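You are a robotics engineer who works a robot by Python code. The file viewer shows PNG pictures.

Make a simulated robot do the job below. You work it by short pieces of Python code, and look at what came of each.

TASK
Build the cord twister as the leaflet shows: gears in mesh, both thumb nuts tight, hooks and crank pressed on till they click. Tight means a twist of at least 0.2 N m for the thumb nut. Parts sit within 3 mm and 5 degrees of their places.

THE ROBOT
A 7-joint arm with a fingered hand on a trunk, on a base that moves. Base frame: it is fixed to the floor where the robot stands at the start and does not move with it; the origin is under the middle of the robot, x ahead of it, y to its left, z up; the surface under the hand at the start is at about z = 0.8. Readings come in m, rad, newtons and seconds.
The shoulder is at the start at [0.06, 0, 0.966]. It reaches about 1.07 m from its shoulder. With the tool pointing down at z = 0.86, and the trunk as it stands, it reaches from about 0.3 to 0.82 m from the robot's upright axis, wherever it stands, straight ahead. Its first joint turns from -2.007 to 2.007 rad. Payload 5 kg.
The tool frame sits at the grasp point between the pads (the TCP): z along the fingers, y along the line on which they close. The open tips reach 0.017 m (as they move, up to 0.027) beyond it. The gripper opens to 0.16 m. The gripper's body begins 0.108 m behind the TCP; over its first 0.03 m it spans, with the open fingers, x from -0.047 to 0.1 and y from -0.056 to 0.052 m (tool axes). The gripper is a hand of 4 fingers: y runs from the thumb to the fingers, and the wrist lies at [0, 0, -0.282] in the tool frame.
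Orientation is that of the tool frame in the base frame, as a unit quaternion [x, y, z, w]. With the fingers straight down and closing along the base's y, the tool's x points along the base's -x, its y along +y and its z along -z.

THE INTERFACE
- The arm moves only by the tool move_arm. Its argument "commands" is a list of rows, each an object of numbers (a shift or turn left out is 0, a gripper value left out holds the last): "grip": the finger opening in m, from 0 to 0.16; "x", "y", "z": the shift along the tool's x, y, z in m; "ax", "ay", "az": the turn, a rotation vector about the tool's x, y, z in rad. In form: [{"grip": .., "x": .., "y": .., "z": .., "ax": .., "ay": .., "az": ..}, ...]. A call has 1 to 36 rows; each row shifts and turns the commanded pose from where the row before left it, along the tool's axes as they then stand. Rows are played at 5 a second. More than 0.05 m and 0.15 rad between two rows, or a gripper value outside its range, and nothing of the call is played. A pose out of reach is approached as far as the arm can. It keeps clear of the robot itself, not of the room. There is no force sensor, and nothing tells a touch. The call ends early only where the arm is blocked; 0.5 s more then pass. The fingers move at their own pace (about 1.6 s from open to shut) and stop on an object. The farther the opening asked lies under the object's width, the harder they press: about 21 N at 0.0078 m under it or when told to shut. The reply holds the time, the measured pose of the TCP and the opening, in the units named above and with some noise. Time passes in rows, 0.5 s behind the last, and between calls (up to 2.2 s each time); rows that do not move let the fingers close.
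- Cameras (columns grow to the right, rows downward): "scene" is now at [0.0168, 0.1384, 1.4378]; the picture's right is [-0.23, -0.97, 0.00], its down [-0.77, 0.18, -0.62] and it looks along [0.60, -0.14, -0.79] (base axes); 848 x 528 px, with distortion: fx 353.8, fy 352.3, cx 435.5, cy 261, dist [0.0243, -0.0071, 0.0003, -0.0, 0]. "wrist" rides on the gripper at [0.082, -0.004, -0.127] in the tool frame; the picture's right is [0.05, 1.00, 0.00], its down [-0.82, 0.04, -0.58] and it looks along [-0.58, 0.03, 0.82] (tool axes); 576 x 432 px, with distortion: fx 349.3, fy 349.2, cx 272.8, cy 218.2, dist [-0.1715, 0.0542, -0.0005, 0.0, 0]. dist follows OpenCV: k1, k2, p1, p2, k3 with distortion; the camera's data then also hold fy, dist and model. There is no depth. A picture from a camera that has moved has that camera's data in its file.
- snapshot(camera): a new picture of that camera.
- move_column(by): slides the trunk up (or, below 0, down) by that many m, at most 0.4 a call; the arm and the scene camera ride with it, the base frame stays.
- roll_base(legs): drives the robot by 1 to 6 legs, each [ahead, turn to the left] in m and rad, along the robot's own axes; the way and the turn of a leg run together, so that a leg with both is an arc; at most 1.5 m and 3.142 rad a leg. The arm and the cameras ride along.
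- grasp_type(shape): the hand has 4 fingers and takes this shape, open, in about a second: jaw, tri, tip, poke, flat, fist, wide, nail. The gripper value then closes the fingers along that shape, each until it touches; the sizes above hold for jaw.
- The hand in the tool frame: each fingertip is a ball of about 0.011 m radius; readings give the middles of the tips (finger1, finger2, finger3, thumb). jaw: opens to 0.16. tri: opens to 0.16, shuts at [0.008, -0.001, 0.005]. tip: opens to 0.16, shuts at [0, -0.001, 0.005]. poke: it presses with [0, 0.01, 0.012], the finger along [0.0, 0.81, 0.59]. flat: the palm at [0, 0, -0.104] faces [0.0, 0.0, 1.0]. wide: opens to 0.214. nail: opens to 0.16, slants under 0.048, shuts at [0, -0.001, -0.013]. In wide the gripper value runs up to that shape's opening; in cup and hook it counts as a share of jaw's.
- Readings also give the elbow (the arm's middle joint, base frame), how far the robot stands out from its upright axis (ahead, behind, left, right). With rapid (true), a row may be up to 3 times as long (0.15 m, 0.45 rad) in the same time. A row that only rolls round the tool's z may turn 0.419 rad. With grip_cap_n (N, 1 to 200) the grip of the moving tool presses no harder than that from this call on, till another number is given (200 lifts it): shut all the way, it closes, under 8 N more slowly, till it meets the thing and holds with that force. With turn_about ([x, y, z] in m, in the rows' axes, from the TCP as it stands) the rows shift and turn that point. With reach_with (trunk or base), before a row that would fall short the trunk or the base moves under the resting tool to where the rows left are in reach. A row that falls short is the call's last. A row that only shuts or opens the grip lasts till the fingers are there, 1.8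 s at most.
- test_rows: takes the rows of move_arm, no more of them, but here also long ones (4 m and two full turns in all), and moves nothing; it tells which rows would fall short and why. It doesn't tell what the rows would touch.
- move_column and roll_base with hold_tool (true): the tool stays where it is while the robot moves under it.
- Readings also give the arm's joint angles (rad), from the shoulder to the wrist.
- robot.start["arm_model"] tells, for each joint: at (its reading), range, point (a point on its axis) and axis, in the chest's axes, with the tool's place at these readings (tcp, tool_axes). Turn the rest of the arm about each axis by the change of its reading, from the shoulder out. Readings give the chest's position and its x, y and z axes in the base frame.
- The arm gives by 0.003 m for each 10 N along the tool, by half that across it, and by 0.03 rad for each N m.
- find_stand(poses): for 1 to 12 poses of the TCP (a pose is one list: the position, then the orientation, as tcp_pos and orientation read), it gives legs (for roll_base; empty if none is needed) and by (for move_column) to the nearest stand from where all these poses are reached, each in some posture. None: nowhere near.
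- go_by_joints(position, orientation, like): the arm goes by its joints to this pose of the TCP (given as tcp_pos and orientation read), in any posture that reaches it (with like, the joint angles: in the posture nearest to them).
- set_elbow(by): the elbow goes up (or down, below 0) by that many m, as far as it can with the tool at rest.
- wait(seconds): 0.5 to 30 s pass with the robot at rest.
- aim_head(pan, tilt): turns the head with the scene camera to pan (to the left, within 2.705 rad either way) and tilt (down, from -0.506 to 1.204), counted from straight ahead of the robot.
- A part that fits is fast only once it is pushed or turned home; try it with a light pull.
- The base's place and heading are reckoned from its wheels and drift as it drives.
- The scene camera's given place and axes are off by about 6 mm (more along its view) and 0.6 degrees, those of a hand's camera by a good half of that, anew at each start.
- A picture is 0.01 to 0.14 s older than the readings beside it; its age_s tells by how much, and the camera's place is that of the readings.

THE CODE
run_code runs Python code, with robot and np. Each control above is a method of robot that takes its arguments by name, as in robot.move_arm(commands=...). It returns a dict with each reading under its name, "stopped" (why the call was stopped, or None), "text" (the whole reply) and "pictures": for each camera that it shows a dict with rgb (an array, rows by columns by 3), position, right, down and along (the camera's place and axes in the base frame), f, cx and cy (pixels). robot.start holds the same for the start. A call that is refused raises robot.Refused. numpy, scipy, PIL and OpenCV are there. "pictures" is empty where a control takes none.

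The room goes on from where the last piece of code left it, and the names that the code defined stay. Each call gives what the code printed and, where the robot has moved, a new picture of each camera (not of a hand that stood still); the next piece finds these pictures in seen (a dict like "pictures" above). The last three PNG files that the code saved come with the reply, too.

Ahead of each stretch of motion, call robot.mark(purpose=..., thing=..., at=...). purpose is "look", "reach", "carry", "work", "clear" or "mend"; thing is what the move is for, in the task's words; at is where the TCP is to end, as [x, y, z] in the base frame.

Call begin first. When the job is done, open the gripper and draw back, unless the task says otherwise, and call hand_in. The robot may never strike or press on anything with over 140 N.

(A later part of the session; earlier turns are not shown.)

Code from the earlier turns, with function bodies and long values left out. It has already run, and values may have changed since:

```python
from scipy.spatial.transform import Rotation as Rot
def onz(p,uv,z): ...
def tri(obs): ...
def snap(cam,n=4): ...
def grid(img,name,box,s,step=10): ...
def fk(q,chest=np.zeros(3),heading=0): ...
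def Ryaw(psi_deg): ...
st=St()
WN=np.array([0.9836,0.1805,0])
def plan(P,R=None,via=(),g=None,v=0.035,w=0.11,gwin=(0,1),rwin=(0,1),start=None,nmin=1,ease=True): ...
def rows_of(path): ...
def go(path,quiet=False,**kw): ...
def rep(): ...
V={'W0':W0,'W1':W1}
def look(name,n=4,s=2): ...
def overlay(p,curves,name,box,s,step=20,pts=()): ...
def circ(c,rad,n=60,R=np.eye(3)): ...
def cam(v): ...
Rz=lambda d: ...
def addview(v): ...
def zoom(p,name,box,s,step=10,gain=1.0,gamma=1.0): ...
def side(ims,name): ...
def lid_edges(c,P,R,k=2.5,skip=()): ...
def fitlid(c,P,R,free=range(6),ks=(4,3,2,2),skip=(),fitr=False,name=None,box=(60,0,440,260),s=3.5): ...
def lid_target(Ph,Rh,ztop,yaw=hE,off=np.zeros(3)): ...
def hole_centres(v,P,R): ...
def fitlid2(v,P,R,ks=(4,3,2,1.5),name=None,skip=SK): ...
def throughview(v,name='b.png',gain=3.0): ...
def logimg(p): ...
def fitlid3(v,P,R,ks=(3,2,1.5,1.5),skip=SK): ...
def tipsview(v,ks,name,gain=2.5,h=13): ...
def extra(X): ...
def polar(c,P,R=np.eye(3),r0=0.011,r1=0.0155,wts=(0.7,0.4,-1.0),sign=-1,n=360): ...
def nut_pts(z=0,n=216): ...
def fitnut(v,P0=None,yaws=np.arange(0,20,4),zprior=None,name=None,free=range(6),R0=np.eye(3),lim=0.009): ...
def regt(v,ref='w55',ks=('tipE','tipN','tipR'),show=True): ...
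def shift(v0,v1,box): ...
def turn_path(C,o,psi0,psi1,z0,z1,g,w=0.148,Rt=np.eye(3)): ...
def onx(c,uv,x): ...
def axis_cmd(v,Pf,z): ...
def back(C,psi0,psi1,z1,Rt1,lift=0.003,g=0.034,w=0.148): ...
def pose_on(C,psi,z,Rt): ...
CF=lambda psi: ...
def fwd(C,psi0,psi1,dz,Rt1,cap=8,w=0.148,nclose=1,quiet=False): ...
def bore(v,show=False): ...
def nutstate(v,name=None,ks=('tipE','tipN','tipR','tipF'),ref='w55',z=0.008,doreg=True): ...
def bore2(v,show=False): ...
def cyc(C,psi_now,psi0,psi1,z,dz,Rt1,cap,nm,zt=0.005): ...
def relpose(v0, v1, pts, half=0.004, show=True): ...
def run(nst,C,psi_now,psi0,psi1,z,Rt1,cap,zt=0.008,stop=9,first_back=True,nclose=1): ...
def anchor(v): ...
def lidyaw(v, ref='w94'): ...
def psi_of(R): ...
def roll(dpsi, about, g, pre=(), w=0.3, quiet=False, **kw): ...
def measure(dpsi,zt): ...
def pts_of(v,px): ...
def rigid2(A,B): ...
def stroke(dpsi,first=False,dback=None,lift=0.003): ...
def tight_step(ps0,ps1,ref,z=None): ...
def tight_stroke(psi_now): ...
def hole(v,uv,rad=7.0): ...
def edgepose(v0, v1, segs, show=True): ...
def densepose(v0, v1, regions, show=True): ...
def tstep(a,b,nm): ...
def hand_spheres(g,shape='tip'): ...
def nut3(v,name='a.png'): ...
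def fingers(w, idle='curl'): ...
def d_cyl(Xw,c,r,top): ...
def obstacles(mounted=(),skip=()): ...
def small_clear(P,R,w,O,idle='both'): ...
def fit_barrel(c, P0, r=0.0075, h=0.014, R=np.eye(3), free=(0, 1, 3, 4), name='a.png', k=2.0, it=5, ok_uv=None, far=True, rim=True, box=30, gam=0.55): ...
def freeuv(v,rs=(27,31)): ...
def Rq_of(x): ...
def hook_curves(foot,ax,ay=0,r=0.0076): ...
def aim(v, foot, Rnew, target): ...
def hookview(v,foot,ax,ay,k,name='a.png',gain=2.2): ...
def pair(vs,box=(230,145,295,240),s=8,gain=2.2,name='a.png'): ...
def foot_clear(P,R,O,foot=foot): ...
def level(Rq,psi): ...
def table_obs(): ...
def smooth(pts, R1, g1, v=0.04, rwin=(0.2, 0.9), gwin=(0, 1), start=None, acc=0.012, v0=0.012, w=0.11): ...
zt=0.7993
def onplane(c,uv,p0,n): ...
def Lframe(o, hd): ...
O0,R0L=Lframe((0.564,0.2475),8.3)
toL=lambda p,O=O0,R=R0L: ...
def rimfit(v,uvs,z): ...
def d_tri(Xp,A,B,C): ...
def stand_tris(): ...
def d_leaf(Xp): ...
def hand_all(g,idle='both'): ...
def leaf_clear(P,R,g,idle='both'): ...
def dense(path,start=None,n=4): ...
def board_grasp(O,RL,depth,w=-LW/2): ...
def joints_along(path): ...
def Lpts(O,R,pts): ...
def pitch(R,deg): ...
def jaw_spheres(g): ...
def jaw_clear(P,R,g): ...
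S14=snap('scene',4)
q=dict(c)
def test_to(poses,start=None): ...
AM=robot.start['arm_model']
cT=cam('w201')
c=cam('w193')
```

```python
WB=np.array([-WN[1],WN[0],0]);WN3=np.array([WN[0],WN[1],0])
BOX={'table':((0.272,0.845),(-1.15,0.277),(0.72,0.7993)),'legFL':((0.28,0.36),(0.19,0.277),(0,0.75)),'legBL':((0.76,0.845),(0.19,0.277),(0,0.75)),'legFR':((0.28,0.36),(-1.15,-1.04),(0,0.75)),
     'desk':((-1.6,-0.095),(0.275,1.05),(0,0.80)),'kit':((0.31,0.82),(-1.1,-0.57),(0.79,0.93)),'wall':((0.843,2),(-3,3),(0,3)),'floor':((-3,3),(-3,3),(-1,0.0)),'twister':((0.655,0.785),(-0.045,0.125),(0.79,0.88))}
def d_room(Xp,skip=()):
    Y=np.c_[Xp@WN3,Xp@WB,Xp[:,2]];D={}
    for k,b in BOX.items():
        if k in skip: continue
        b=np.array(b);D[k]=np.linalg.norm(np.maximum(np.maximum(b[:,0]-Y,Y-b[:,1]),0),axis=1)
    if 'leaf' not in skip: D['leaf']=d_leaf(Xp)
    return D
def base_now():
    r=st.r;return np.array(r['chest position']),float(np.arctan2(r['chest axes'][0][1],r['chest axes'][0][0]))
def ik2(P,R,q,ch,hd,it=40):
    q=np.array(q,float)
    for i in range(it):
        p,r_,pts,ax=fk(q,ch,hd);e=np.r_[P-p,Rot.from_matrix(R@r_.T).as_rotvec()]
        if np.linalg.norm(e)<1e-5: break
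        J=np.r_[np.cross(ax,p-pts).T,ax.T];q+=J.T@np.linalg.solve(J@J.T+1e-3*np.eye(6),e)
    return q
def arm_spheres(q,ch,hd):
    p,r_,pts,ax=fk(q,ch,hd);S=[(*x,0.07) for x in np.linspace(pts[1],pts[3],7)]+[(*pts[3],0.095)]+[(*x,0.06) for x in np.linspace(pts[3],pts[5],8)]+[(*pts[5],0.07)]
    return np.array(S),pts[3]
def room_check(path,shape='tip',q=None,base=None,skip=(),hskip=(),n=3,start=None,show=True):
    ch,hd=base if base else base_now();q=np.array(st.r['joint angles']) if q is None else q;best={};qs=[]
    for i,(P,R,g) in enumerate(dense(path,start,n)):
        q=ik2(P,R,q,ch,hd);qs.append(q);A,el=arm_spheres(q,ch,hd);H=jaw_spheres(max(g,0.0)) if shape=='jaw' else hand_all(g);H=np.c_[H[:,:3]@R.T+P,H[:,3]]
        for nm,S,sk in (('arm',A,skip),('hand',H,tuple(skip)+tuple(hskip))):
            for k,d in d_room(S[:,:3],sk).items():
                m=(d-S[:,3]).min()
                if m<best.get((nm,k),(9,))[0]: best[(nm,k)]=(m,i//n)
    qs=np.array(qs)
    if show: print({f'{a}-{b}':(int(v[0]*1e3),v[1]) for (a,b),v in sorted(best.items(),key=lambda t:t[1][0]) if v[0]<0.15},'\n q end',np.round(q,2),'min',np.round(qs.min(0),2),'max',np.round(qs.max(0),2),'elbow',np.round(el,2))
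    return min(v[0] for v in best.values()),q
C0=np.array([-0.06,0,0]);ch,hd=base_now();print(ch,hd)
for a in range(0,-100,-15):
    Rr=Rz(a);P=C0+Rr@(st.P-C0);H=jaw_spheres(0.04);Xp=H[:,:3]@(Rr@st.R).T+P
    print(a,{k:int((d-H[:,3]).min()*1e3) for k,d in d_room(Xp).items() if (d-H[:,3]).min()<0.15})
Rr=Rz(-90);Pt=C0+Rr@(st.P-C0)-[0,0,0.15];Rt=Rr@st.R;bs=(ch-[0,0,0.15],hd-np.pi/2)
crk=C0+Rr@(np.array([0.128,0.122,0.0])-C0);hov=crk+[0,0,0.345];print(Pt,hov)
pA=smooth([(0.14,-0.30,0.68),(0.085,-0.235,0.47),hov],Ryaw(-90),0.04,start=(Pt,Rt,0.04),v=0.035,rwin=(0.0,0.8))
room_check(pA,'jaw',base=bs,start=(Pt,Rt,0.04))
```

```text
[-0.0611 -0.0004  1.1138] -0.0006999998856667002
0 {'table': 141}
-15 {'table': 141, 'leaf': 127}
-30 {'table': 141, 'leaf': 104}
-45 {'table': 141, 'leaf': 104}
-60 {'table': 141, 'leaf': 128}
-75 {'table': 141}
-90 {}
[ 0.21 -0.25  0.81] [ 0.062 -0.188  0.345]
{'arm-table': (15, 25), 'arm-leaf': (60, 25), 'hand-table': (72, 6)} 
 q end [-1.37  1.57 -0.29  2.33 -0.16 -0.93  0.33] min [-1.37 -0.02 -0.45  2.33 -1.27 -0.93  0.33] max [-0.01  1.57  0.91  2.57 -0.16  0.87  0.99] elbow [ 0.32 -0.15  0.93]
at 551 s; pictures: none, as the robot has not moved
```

```python
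for th in (-90,-105):
  for dz in (0.1,0.2):
    Rr=Rz(th);W=lambda p:C0+Rr@np.array(p,float);Pt=C0+Rr@(st.P-C0)-[0,0,dz];Rt=Rr@st.R;bs=(ch-[0,0,dz],hd+np.radians(th))
    hov=W((0.188,0.122,0.345))
    for via in ([(0.40,0.20,0.74),(0.40,0.13,0.52),(0.26,0.12,0.39)],[(0.42,0.12,0.74),(0.42,0.05,0.52),(0.27,0.09,0.39)]):
        pA=smooth([W(p) for p in via]+[hov],Ryaw(th),0.04,start=(Pt,Rt,0.04),v=0.04,rwin=(0.0,0.6));print(th,dz,len(pA),end=' ')
        room_check(pA,'jaw',base=bs,start=(Pt,Rt,0.04))
```

```text
-90 0.1 34 {'hand-table': (95, 0)} 
 q end [ 0.03  1.74  0.34  2.19 -2.96  1.    0.91] min [-0.24 -0.02  0.13  2.19 -2.96  0.12 -0.04] max [ 0.08  1.74  0.91  2.4  -0.2   1.    0.91] elbow [-0.06 -0.44  0.91]
-90 0.1 34 {'arm-table': (75, 33), 'hand-table': (95, 0), 'arm-leaf': (147, 33)} 
 q end [-0.98  1.61 -0.1   2.2   0.04 -0.78 -0.25] min [-0.98 -0.02 -0.31  2.2  -1.29 -0.78 -0.36] max [0.25 1.61 0.9  2.42 0.04 0.88 0.78] elbow [ 0.26 -0.28  0.96]
-90 0.2 34 {'arm-table': (52, 33), 'hand-table': (72, 0), 'arm-leaf': (110, 33), 'hand-leaf': (143, 0)} 
 q end [-1.12  1.38 -0.19  2.45 -0.08 -0.82 -0.05] min [-1.12 -0.03 -0.33  2.24 -1.24 -0.82 -0.4 ] max [ 0.18  1.38  0.9   2.46 -0.08  0.92  0.78] elbow [ 0.28 -0.24  0.95]
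-90 0.2 34 {'hand-table': (73, 0), 'arm-table': (88, 33), 'hand-leaf': (144, 0)} 
 q end [-0.91  1.35 -0.08  2.45  0.08 -0.77 -0.38] min [-0.91 -0.04 -0.24  2.28 -0.9  -0.77 -0.81] max [0.29 1.35 0.9  2.47 0.08 0.92 0.77] elbow [ 0.24 -0.3   0.96]
-105 0.1 34 {} 
 q end [ 0.03  1.74  0.34  2.2  -2.96  1.    0.91] min [-0.24 -0.02  0.13  2.2  -2.96  0.12 -0.04] max [ 0.08  1.74  0.91  2.41 -0.2   1.    0.91] elbow [-0.17 -0.42  0.91]
-105 0.1 34 {'arm-table': (133, 33)} 
 q end [-0.98  1.61 -0.1   2.2   0.04 -0.78 -0.25] min [-0.98 -0.03 -0.31  2.2  -1.29 -0.78 -0.36] max [0.25 1.61 0.9  2.42 0.04 0.87 0.78] elbow [ 0.17 -0.35  0.96]
-105 0.2 34 {'arm-table': (99, 33), 'hand-table': (124, 0)} 
 q end [-1.12  1.38 -0.19  2.45 -0.07 -0.82 -0.05] min [-1.12 -0.03 -0.33  2.24 -1.24 -0.82 -0.4 ] max [ 0.18  1.38  0.9   2.46 -0.07  0.92  0.78] elbow [ 0.21 -0.32  0.95]
-105 0.2 34 {'hand-table': (125, 0)} 
 q end [-0.91  1.35 -0.08  2.45  0.08 -0.77 -0.38] min [-0.91 -0.04 -0.24  2.29 -0.9  -0.77 -0.82] max [0.29 1.35 0.9  2.47 0.08 0.92 0.77] elbow [ 0.15 -0.37  0.96]
at 551 s; pictures: none, as the robot has not moved
```

```python
for v,uv in (('w198',(33.,90.)),('w198',(20.,110.)),('w200',(28.,92.)),('w200',(15.,110.))):
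    print(v,[np.round(onx(cam(v),np.array(uv),x),3).tolist() for x in (0.05,-0.02,-0.12,-0.24)])
print('w201 chest',[np.round(onx(cam('w201'),np.array(uv),0.055),3).tolist() for uv in ((120.,318.),(150.,345.),(190.,420.))])
c=cam('w198');q=dict(c);q['rgb']=(np.clip(c['rgb']/255*2.0,0,1)**0.7*255).astype(np.uint8);grid(q['rgb'],'a.png',(0,0,220,140),5,20)
print(robot.start['text'][:900])
```

```text
w198 [[0.05, -0.093, 0.915], [-0.02, -0.121, 0.883], [-0.12, -0.161, 0.837], [-0.24, -0.209, 0.781]]
w198 [[0.05, -0.117, 0.941], [-0.02, -0.148, 0.912], [-0.12, -0.193, 0.871], [-0.24, -0.246, 0.822]]
w200 [[0.05, -0.092, 0.918], [-0.02, -0.119, 0.89], [-0.12, -0.159, 0.851], [-0.24, -0.206, 0.804]]
w200 [[0.05, -0.113, 0.942], [-0.02, -0.143, 0.918], [-0.12, -0.187, 0.884], [-0.24, -0.239, 0.842]]
w201 chest [[0.055, 0.118, 0.899], [0.055, 0.042, 0.874], [0.055, -0.169, 0.863]]
t: 0.0
tcp_pos: [0.618, -0.0289, 1.0817]
orientation: [0.0, 1.0, 0.0, 0.0]
opening: 0.1596
shape: jaw
fingertips: [[0.0305, 0.0904, 0.0074], [0.0005, 0.09, 0.0078], [-0.0303, 0.0899, 0.007], [-0.0001, -0.092, 0.0043]]
joint angles: [0.145, 0.342, 0.131, 1.216, -0.67, 1.932, -2.22]
elbow: [0.2238, -0.0189, 1.3189]
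trunk travel left (down, up): [-0.575, 0.415]
robot x, y, heading: [-0.0011, 0.0023, 0.001]
stands out: [0.683, 0.302, 0.345, 0.345]
chest position: [-0.0001, 0.0006, 0.9668]
chest axes: [[1.0, 0.0, -0.0001], [0.0, 1.0, 0.0], [0.0001, 0.0, 1.0]]
head pan, tilt: [-0.232, 0.906]
at 551 s; pictures: a.png
```

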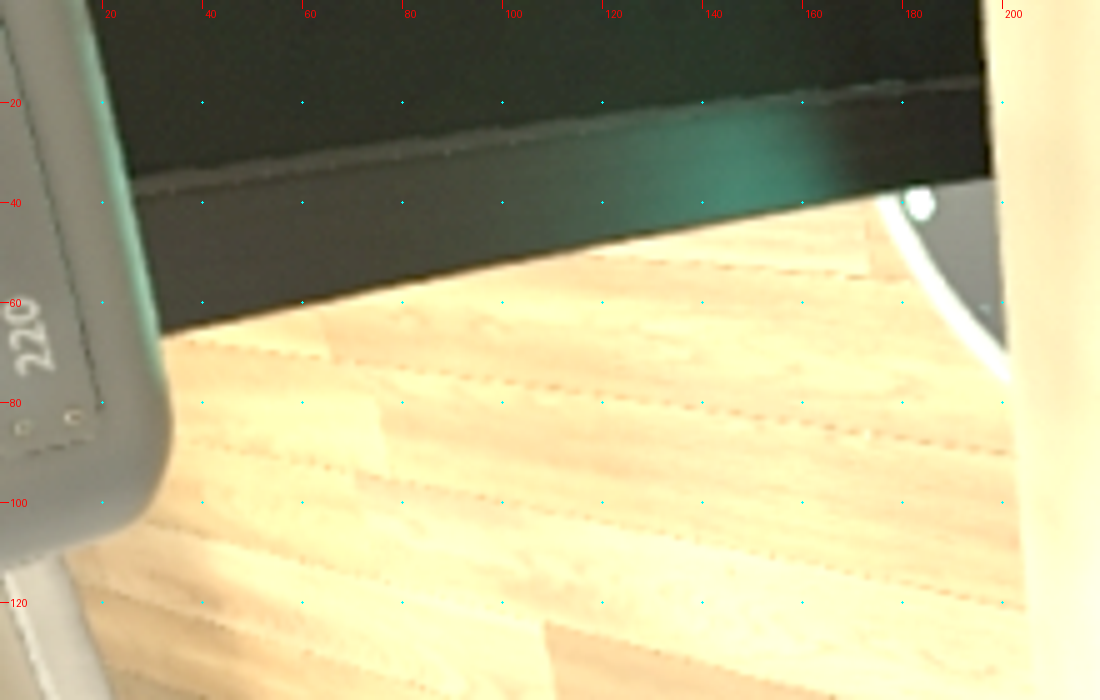

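```python
robot.mark(purpose='mend',thing='crank',at=[0.05,-0.30,0.29])
r=robot.roll_base(legs=[[0,float(np.radians(-95))],[0.10,0]]);st.r=r;print(r['text'][:800])
r=robot.aim_head(pan=1.25,tilt=0.95);st.r=r
st.P=np.array(r['tcp_pos']);st.R=Rot.from_quat(r['orientation']).as_matrix()
look('w202',8,2);addview('w202');anchor('w202');S15=snap('scene',8)
```

```text
t: 556.7
tcp_pos: [0.1664, -0.3751, 0.9604]
orientation: [0.995, -0.098, 0.0, 0.001]
opening: 0.0388
shape: jaw
fingertips: [[0.0301, 0.0302, 0.005], [0.0009, 0.0305, 0.0071], [-0.0304, 0.0295, 0.0065], [-0.0006, -0.0313, 0.0034]]
joint angles: [-0.045, -0.04, 0.904, 2.416, -0.187, 0.874, 0.771]
elbow: [-0.0467, -0.1671, 1.5022]
trunk travel left (down, up): [-0.724, 0.266]
robot x, y, heading: [-0.0736, -0.097, -1.685]
stands out: [0.328, 0.302, 0.376, 0.345]
chest position: [-0.0716, -0.0985, 1.1151]
chest axes: [[-0.1145, -0.9934, 0.0003], [0.9934, -0.1145, -0.0001], [0.0002, 0.0003, 1.0]]
head pan, tilt: [2.498, 0.85]
re-anchored by [ 0.3  -0.64 -0.32] rot [-0.0001 -0.0004 -0.001 ]
at 559 s; pictures: scene, wrist, w202.png
```

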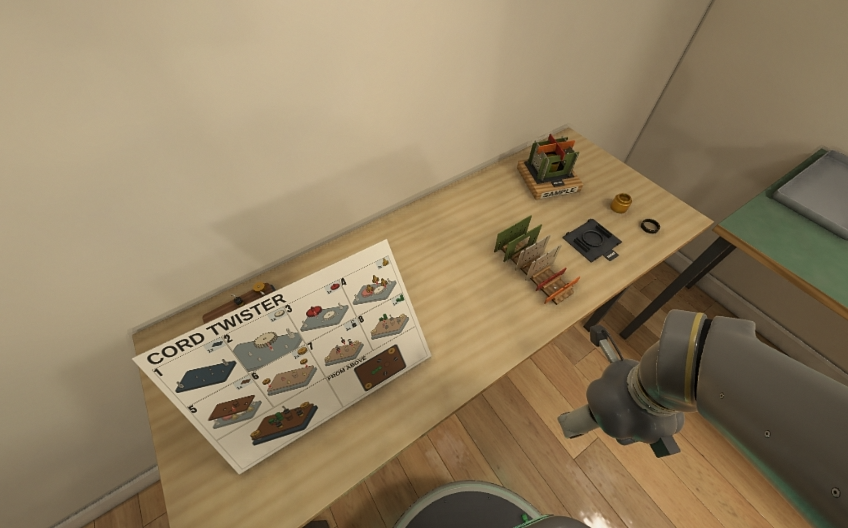

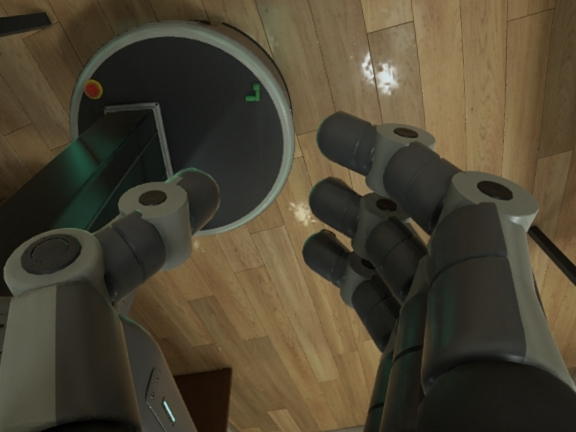

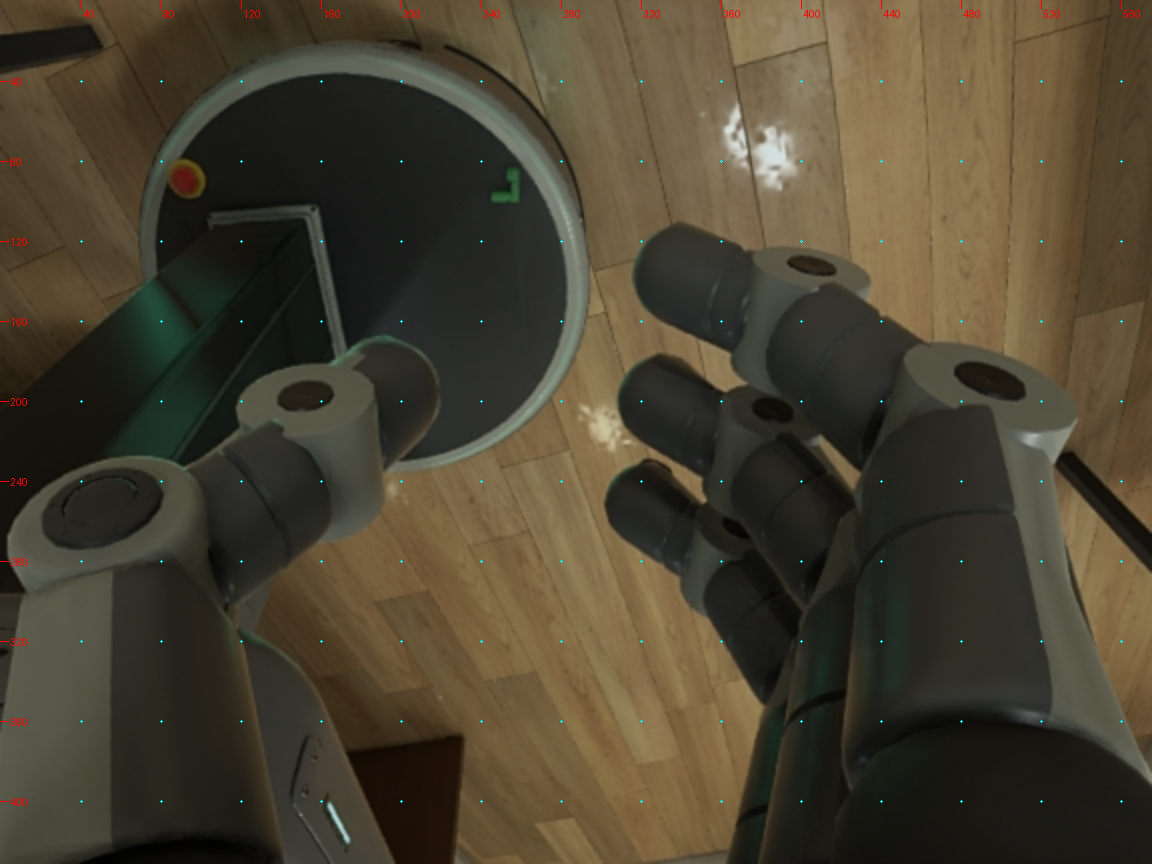

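```python
def ab(a,b,z): return a*WN3+b*WB+np.array([0,0,z])
def room_overlay(S,name,box=(0,0,848,528),s=1):
    edge=Lpts(O0,R0L,[(-0.036,w,0.270) for w in np.linspace(0,-0.42,22)]);bot=Lpts(O0,R0L,[(-0.194,w,0.005) for w in np.linspace(0,-0.42,22)])
    overlay(S,[edge,bot,np.array([ab(0.272,b,zt) for b in np.linspace(0.277,-1.1,60)]),np.array([ab(0.843,b,zt) for b in np.linspace(0.277,-1.1,60)])],name,box,s,40)
room_overlay(S15,'a.png',(100,100,760,528),2)
ch,hd=base_now();Cb=np.r_[ch[:2],0];Rb=Rz(np.degrees(hd));W=lambda p:Cb+Rb@np.array(p,float);print(ch,np.degrees(hd))
print('scene+wrist crank handle',tri([(S15,np.array([526.,516.])),(cam('w202'),np.array([256.,87.]))]))
zoom(S15,'b.png',(505,500,550,528),20,5)
dz=0.18;Pt=st.P-[0,0,dz];bs=(ch-[0,0,dz],hd)
hov=W((0.190,0.124,0.36));Rh=Ryaw(np.degrees(hd))
pA=smooth([W(p) for p in [(0.41,0.12,0.73),(0.41,0.05,0.53),(0.27,0.09,0.40)]]+[hov],Rh,0.04,start=(Pt,st.R,0.04),v=0.04,rwin=(0.0,0.6));print(len(pA))
room_check(pA,'jaw',base=bs,start=(Pt,st.R,0.04));room_check([(Pt,st.R,0.04)],'jaw',base=bs,start=(Pt,st.R,0.04))
```

```text
[-0.0717 -0.0987  1.1151] -96.57493918390813
scene+wrist crank handle (array([ 0.054 , -0.3279,  0.2998]), [array([-1.1, -0.8]), array([1. , 1.2])])
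34
{'hand-table': (122, 0), 'arm-kit': (131, 33), 'arm-table': (137, 33)} 
 q end [-0.93  1.37 -0.09  2.43  0.05 -0.77 -0.34] min [-0.93 -0.04 -0.27  2.33 -0.99 -0.77 -0.69] max [0.29 1.37 0.9  2.45 0.05 0.87 0.76] elbow [ 0.2  -0.43  0.98]
{'hand-table': (120, 0)} 
 q end [-0.05 -0.04  0.91  2.41 -0.19  0.87  0.77] min [-0.05 -0.04  0.91  2.41 -0.19  0.87  0.77] max [-0.05 -0.04  0.91  2.41 -0.19  0.87  0.77] elbow [-0.05 -0.17  1.32]
at 559 s; pictures: a.png, b.png
```

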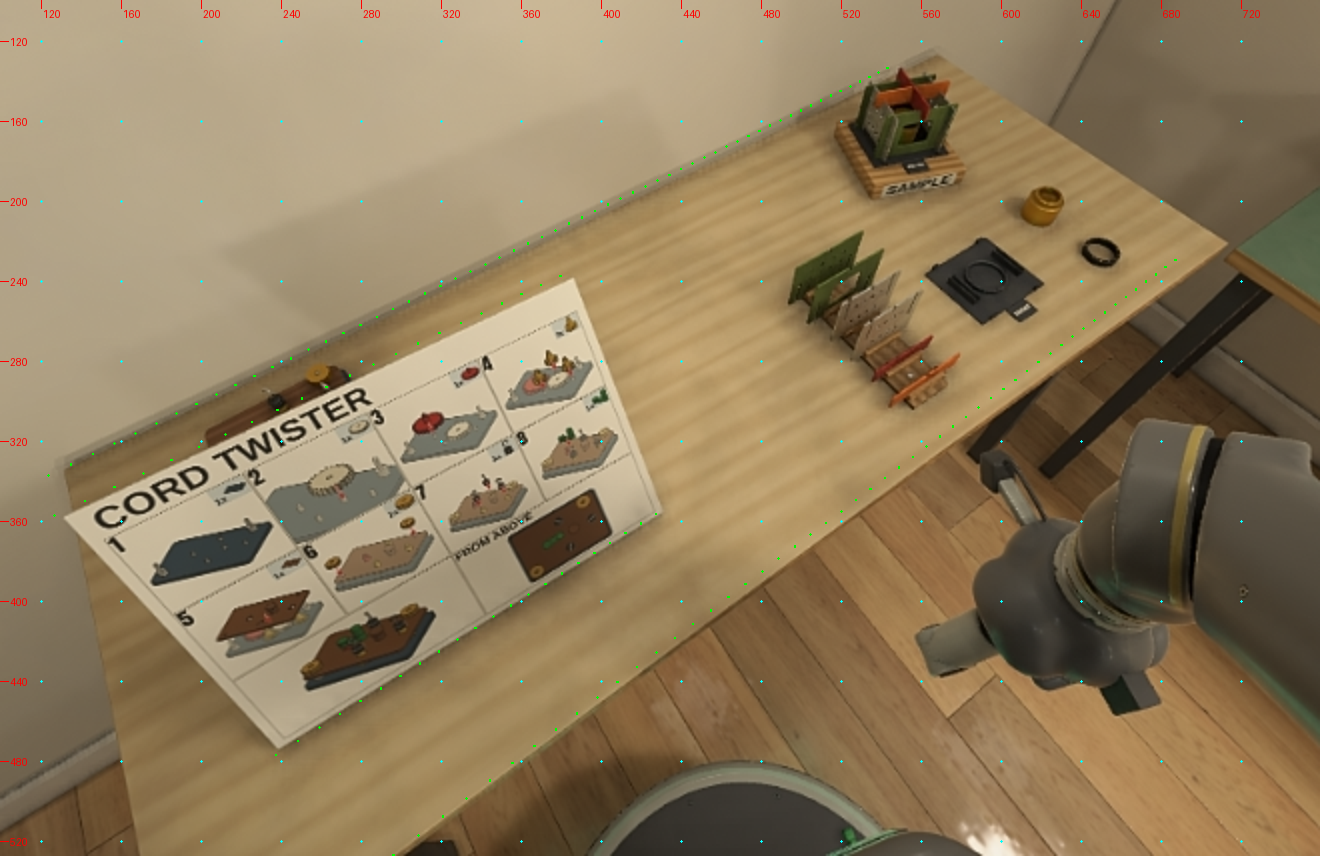

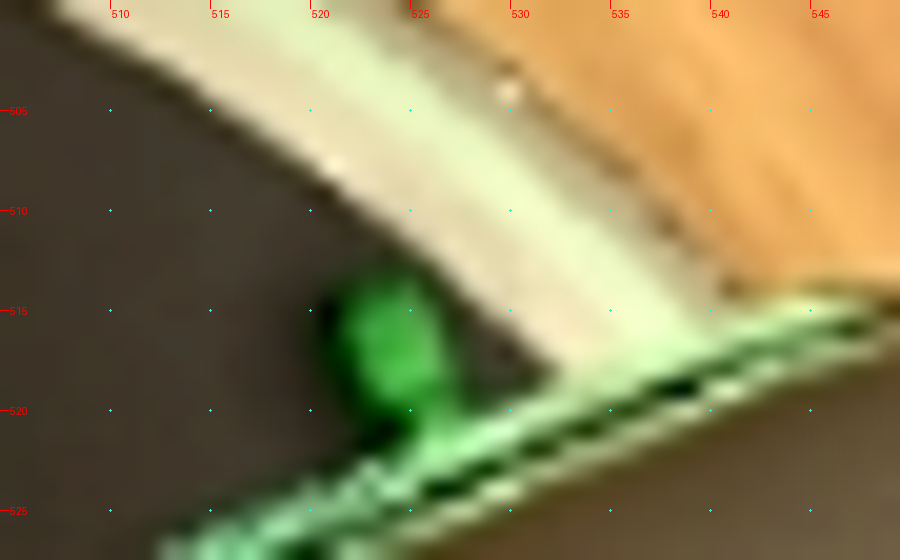

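```python
def column(by,**kw):
    r=robot.move_column(by=by,**kw);z0=st.r['chest position'][2];st.r=r
    if r['stopped']: print('STOPPED',r['text'])
    st.P=np.array(r['tcp_pos']);print('chest',r['chest position'],'tcp',r['tcp_pos'])
column(-0.18)
hov=W((0.195,0.124,0.385));Rh=Ryaw(np.degrees(hd))
pA=smooth([W(p) for p in [(0.41,0.12,0.73),(0.41,0.05,0.54),(0.28,0.09,0.42)]]+[hov],Rh,0.04,v=0.04,rwin=(0.0,0.6));print(len(pA))
m,_=room_check(pA,'jaw');tx=robot.test_rows(commands=rows_of(pA))['text'];print(tx[:300])
assert m>0.08 and tx.startswith('every')
go(pA[:21]);print(st.r['elbow']);m,_=room_check(pA[21:],'jaw')
```

```text
chest [-0.0718, -0.0986, 0.9365] tcp [0.1668, -0.376, 0.7811]
34
{'hand-table': (122, 0), 'arm-kit': (143, 33)} 
 q end [-0.93  1.29 -0.11  2.49  0.02 -0.75 -0.34] min [-0.93 -0.03 -0.26  2.33 -0.97 -0.75 -0.73] max [0.29 1.29 0.88 2.49 0.02 0.87 0.77] elbow [ 0.2  -0.42  1.  ]
every row is in reach
fingertips at the last pose, as now bent (base frame): [[0.062, -0.279, 0.378], [0.059, -0.309, 0.377], [0.055, -0.339, 0.378], [-0.003, -0.302, 0.38]]
t 565.9 cmd [-0.0683 -0.5061  0.5294] err mm [ 0.2  1.6 -0.6] rot err [ 0.0025 -0.0058 -0.0013] open 0.0388 q [-0.012, 0.723, 0.127, 2.365, -0.948, 0.115, -0.572] chest [-0.0716, -0.0987, 0.9337]
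[-0.1012, -0.4412, 1.1995]
{'arm-kit': (144, 12)} 
 q end [-0.92  1.28 -0.1   2.49  0.02 -0.74 -0.35] min [-0.92  0.73 -0.25  2.37 -0.95 -0.74 -0.54] max [-0.06  1.28  0.09  2.49  0.02  0.08 -0.35] elbow [ 0.19 -0.43  1.01]
at 566 s; pictures: scene, wrist
```

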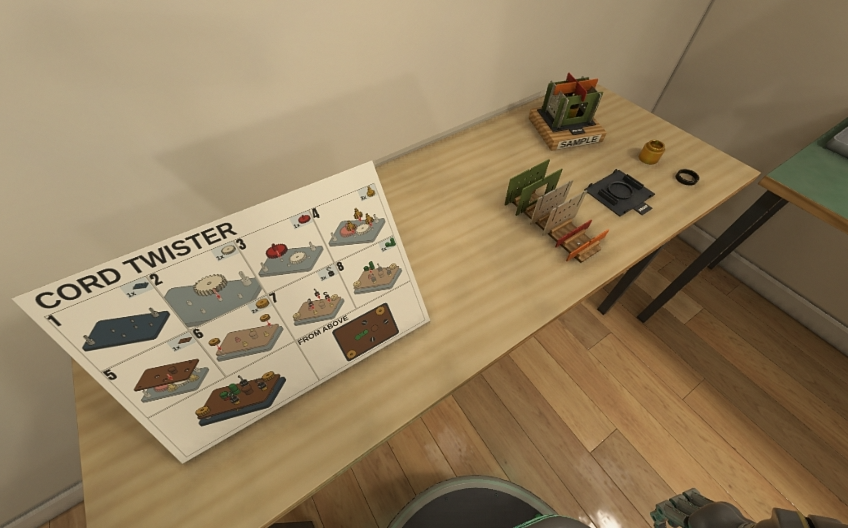

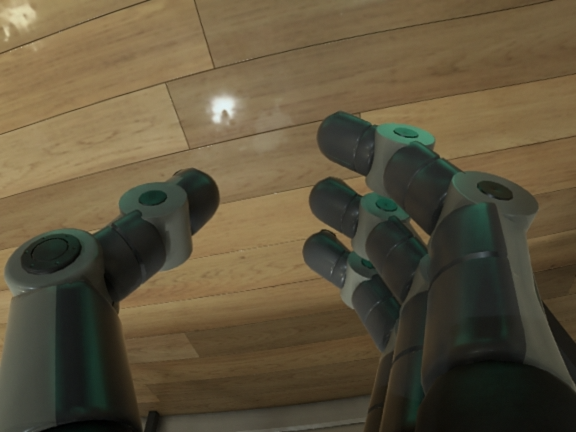

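```python
go(pA[21:]);print(st.r['elbow'])
r=robot.grasp_type(shape='nail');st.r=r;st.g=0.16;rep();print(r['fingertips'])
look('w203',8,2);addview('w203')
```

```text
t 568.8 cmd [ 0.0292 -0.3066  0.385 ] err mm [-0.6  1.1  0.1] rot err [-0.     -0.     -0.0028] open 0.0388 q [-0.939, 1.29, -0.117, 2.492, 0.009, -0.752, -0.316] chest [-0.0716, -0.0984, 0.9329]
[0.1986, -0.4243, 1.0038]
t 569.7 cmd [ 0.0292 -0.3066  0.385 ] err mm [-0.6  1.1  0.3] rot err [ 0.0013 -0.0015 -0.0028] open 0.1598 q [-0.937, 1.288, -0.117, 2.492, 0.005, -0.752, -0.316] chest [-0.0717, -0.0984, 0.9329]
[[0.0307, 0.1158, -0.0069], [-0.0003, 0.0883, 0.0077], [-0.0295, 0.1162, -0.0079], [0.0004, -0.0884, 0.0053]]
at 570 s; pictures: scene, wrist, w203.png
```

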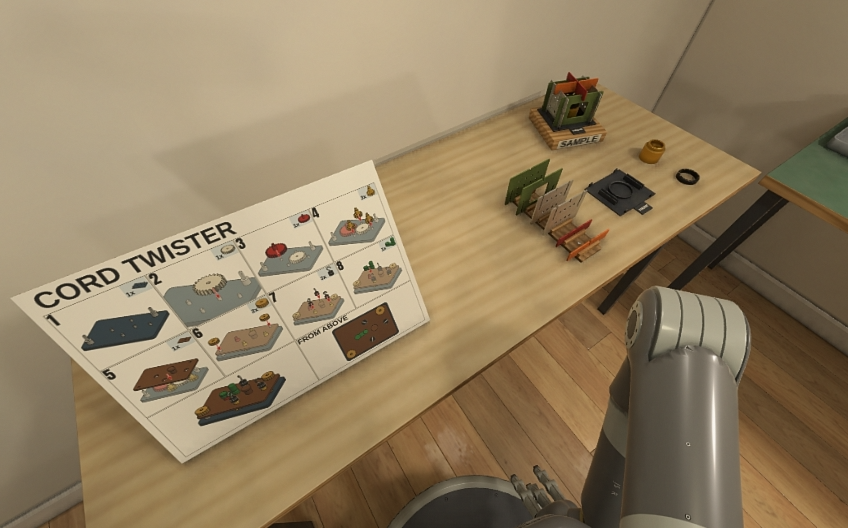

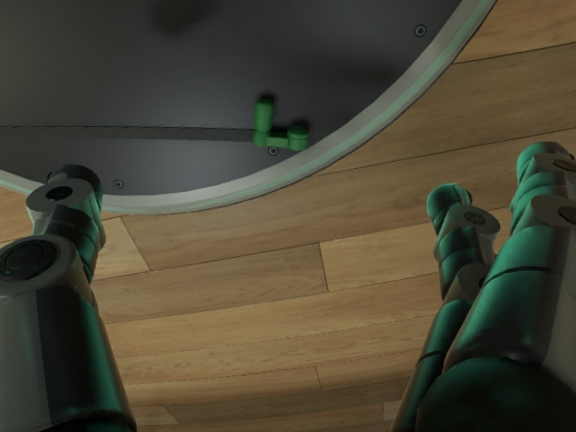

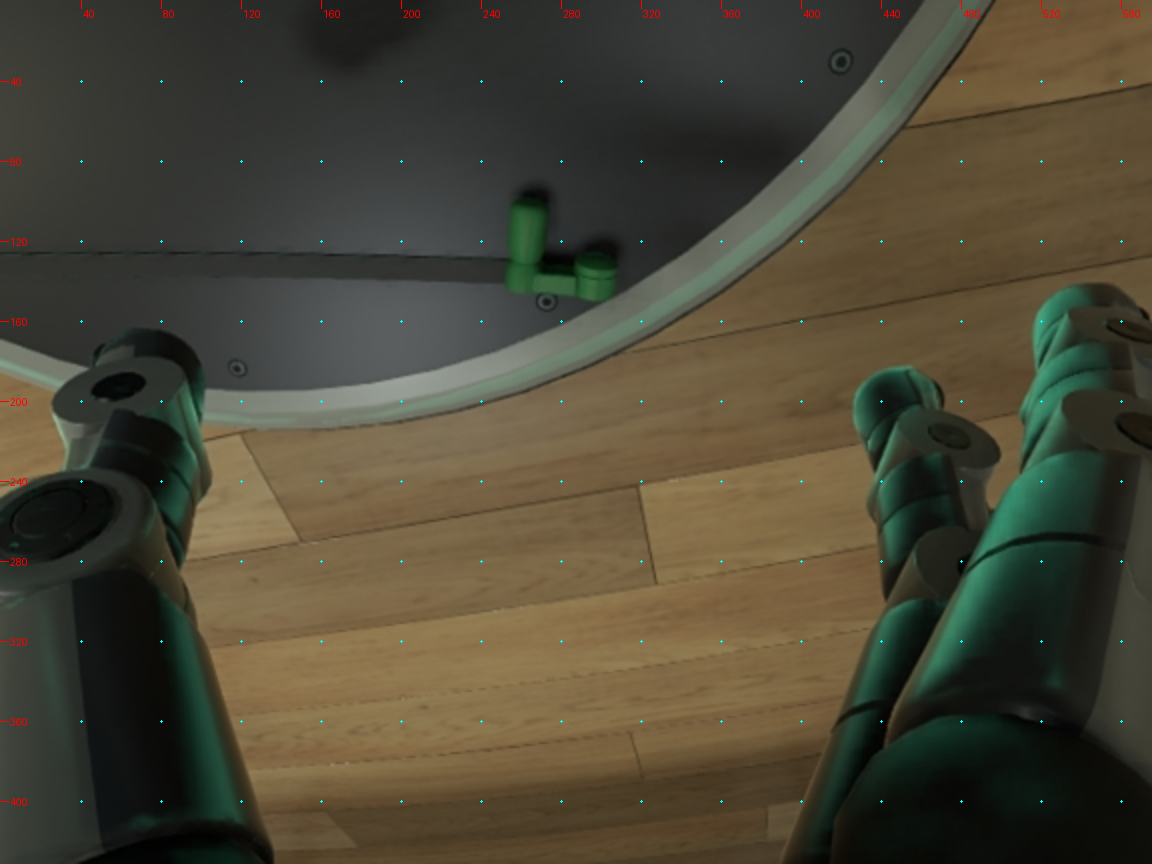

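```python
zoom(V['w203'],'a.png',(245,88,320,160),13,5,gamma=0.7);zoom(V['w202'],'b.png',(235,60,290,150),10,5,gamma=0.6)
toB=lambda p:(np.array(p)-Cb)@Rb
for nm,a,b in [('hub',(256.,86.),(297.5,137.)),('corner',(256.7,97.5),(259.5,138.)),('handle end',(245.5,97.5),(264.,99.)),('screw',(262.,92.),(272.5,150.))]:
    P_,res=tri([(cam('w202'),np.array(a)),(cam('w203'),np.array(b))]);print(nm,np.round(toB(P_),4),res)
for z in (0.31,0.30,0.295,0.29,0.285,0.28,0.275,0.27):
    rows=rows_of([(W((0.187,0.124,z)),Rh,0.024)]);print(z,robot.test_rows(commands=rows)['text'][:200].replace('\n',' | '))
```

```text
hub [0.2097 0.1475 0.2656] [array([0.1, 0.1]), array([ 0.4, -0.3])]
corner [0.2104 0.1201 0.2682] [array([0.3, 0.5]), array([ 1.5, -0.8])]
handle end [0.1831 0.1212 0.2638] [array([-0., -0.]), array([-0.1,  0.1])]
screw [0.2232 0.1304 0.2598] [array([0.3, 0.5]), array([ 1.5, -0.9])]
0.31 every row is in reach | fingertips at the last pose, as now bent (base frame): [[0.148, -0.281, 0.316], [0.117, -0.308, 0.302], [0.141, -0.341, 0.316], [-0.059, -0.287, 0.304]]
0.3 every row is in reach | fingertips at the last pose, as now bent (base frame): [[0.148, -0.281, 0.306], [0.117, -0.308, 0.292], [0.141, -0.341, 0.306], [-0.059, -0.287, 0.294]]
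0.295 every row is in reach | fingertips at the last pose, as now bent (base frame): [[0.148, -0.281, 0.301], [0.117, -0.308, 0.287], [0.141, -0.341, 0.301], [-0.059, -0.287, 0.289]]
0.29 every row is in reach | fingertips at the last pose, as now bent (base frame): [[0.148, -0.281, 0.296], [0.117, -0.308, 0.282], [0.141, -0.341, 0.296], [-0.059, -0.287, 0.284]]
0.285 every row is in reach | fingertips at the last pose, as now bent (base frame): [[0.148, -0.281, 0.291], [0.117, -0.308, 0.277], [0.141, -0.341, 0.291], [-0.059, -0.287, 0.279]]
0.28 would fall short: row 1 (row 1: the arm would meet the robot's body; short by 0.004 m and 0.0 rad; no clear posture reaches the last pose from here; it does with the base -0.2 m ahead and 0.0 to the l
0.275 would fall short: row 1 (row 1: the arm would meet the robot's body; short by 0.009 m and 0.0 rad; no clear posture reaches the last pose from here; it does with the base -0.2 m ahead and 0.0 to the l
0.27 would fall short: row 1 (row 1: the arm would meet the robot's body; short by 0.015 m and 0.0 rad; no clear posture reaches the last pose from here; it does with the base -0.2 m ahead and 0.0 to the l
at 570 s; pictures: scene, wrist, a.png, b.png
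```

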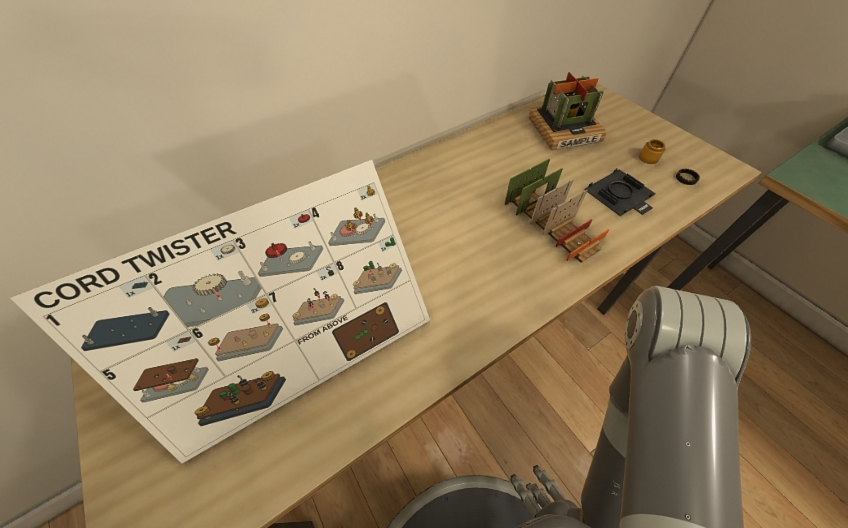

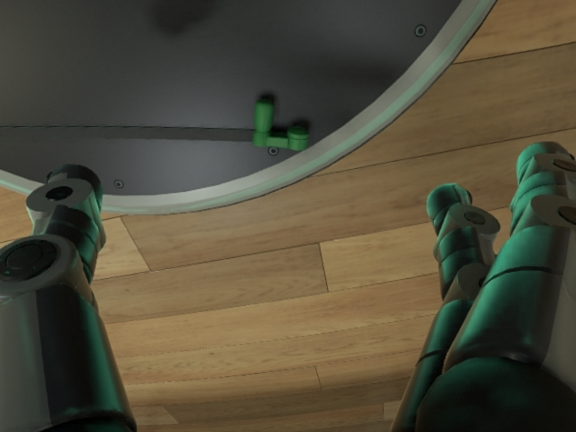

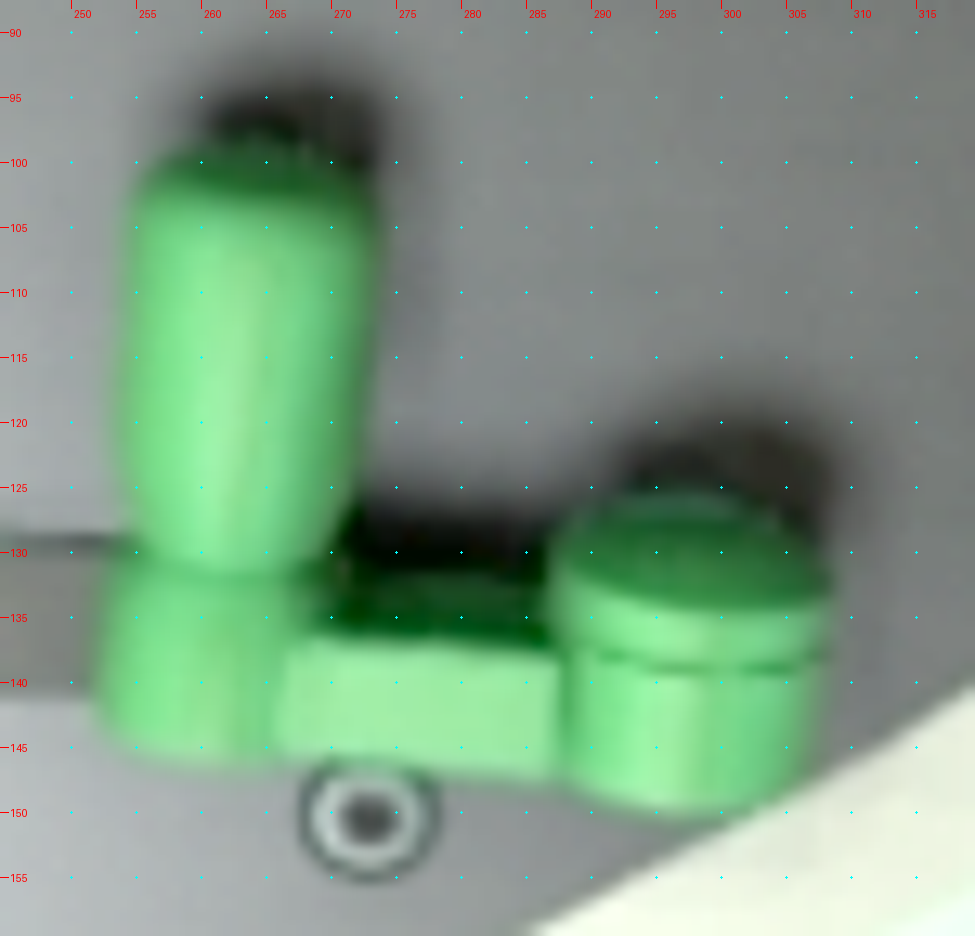

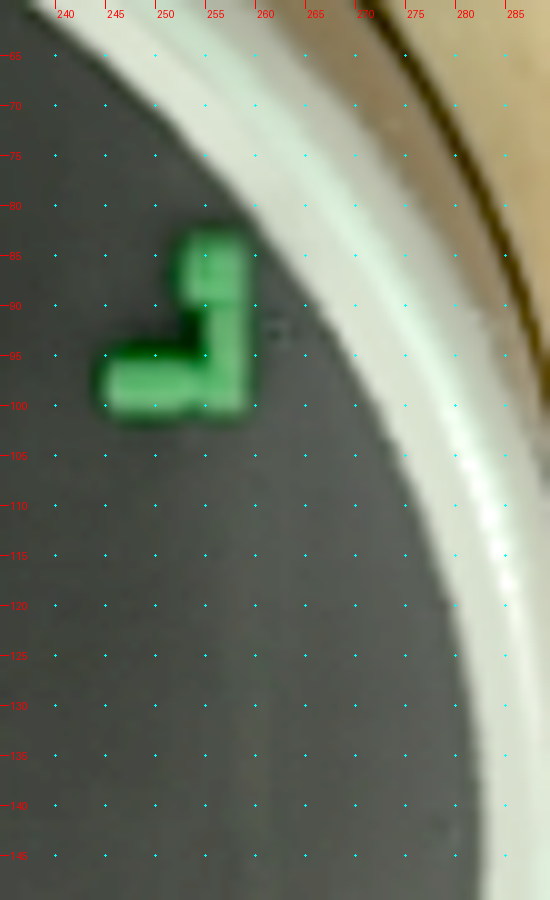

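```python
Rh=Ryaw(np.degrees(hd)-2.3);Pn=W((0.1885,0.1218,0.305))
pB=plan(Pn,Rh,g=0.026,nmin=9,gwin=(0,0.9));go(pB);go([(Pn,Rh,0.026)],quiet=True)
look('w204',8,2);addview('w204');print(st.r['fingertips'],st.r['opening'])
for z in (0.285,0.28,0.275,0.27,0.265,0.26):
    print(z,robot.test_rows(commands=rows_of([(W((0.1885,0.1218,z)),Rh,0.026)]))['text'][:110].replace('\n',' | '))
```

```text
t 572.0 cmd [ 0.0277 -0.2999  0.305 ] err mm [-0.7  1.6 -0.9] rot err [ 0.0059  0.0024 -0.0008] open 0.0453 q [-0.927, 1.513, -0.084, 2.3, 0.066, -0.782, -0.298] chest [-0.0717, -0.0984, 0.9329]
[[0.0297, 0.1229, -0.0145], [0.0001, 0.0218, -0.0118], [-0.0302, 0.1236, -0.014], [-0.0006, -0.0271, -0.0129]] 0.0263
0.285 every row is in reach | fingertips at the last pose, as now bent (base frame): [[0.154, -0.289, 0.298], [0.049, 
0.28 every row is in reach | fingertips at the last pose, as now bent (base frame): [[0.154, -0.289, 0.293], [0.049, 
0.275 every row is in reach | fingertips at the last pose, as now bent (base frame): [[0.154, -0.289, 0.288], [0.049, 
0.27 every row is in reach | fingertips at the last pose, as now bent (base frame): [[0.154, -0.289, 0.283], [0.049, 
0.265 every row is in reach | fingertips at the last pose, as now bent (base frame): [[0.154, -0.289, 0.278], [0.049, 
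0.26 would fall short: row 1 (row 1: the arm would meet the robot's body; short by 0.006 m and 0.0 rad; no clear po
at 573 s; pictures: scene, wrist, w204.png
```

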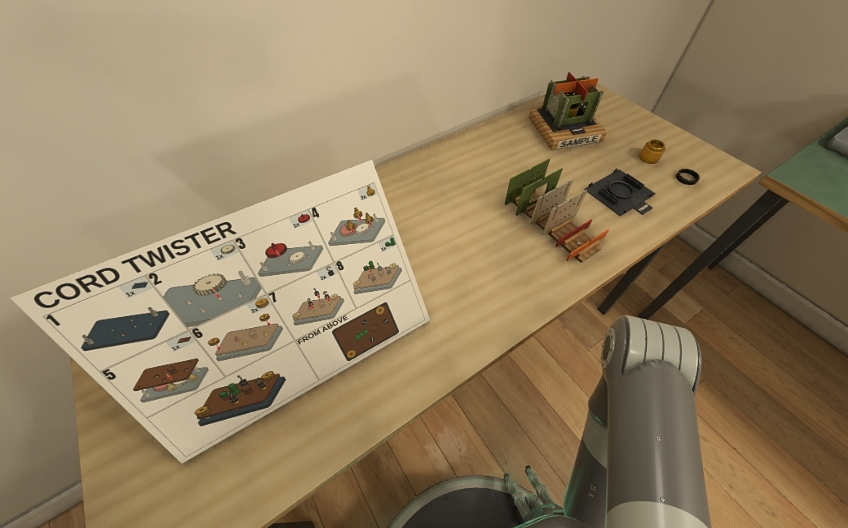

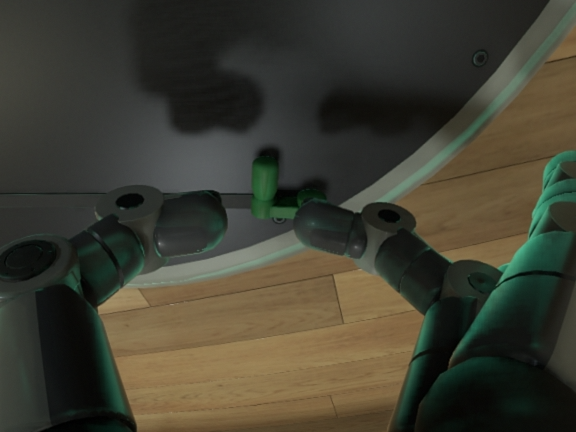

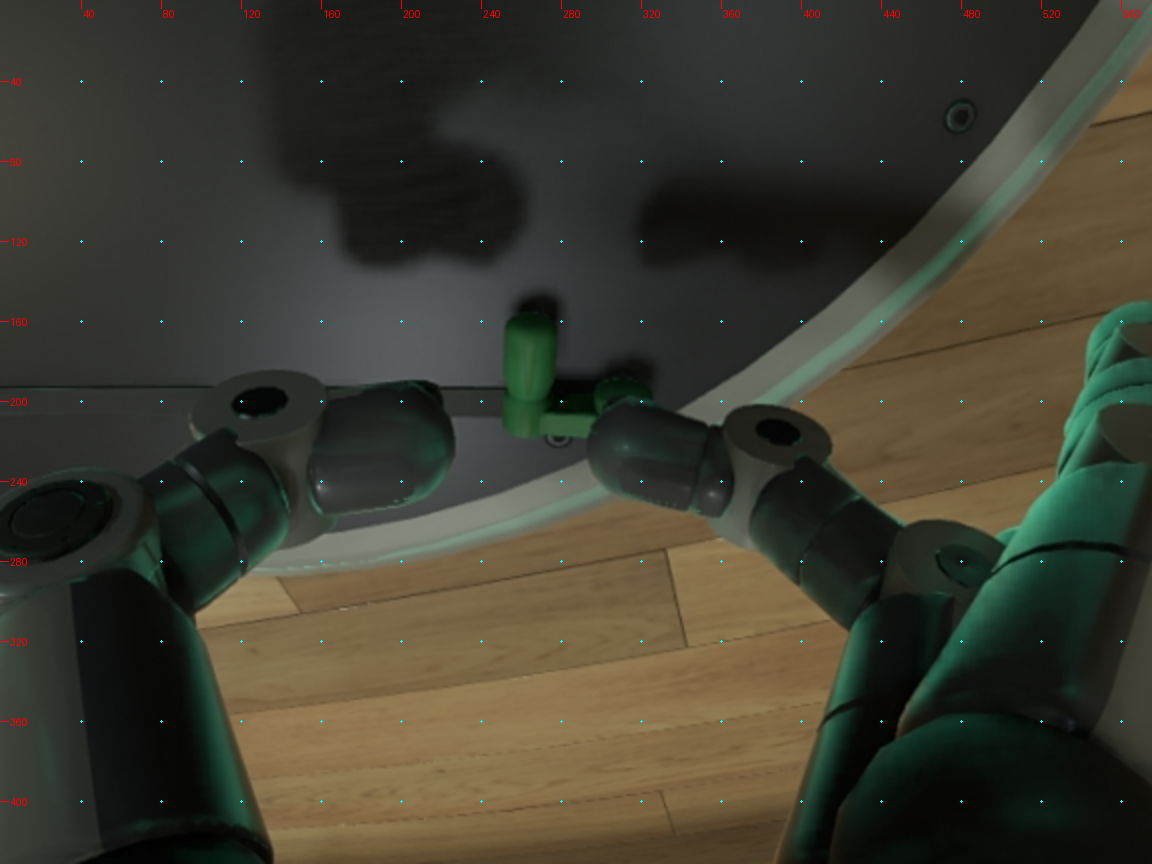

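```python
zoom(V['w204'],'a.png',(235,140,335,235),10,5,gamma=0.6)
ims=[grid((np.clip(V[v]['rgb']/255*2.5,0,1)**0.7*255).astype(np.uint8),None,b,14,5) for v,b in (('w203',(405,15,435,45)),('w204',(464,42,494,72)))];side(ims,'b.png')
for nm,a,b in [('screw2',(419.5,30.2),(479.2,57.2)),('screw',(272.7,150.3),(278.5,217.)),('end',(264.,100.5),(264.5,158.5))]:
    P_,res=tri([(cam('w203'),np.array(a)),(cam('w204'),np.array(b))]);print(nm,np.round(toB(P_),4),res)
```

```text
screw2 [0.1288 0.2246 0.2586] [array([ 0.2, -0.4]), array([-0.4,  0.6])]
screw [0.2262 0.1294 0.2554] [array([-0.2, -0. ]), array([0.3, 0. ])]
end [0.1852 0.1211 0.2601] [array([-0.2, -0. ]), array([0.3, 0. ])]
at 573 s; pictures: a.png, b.png
```

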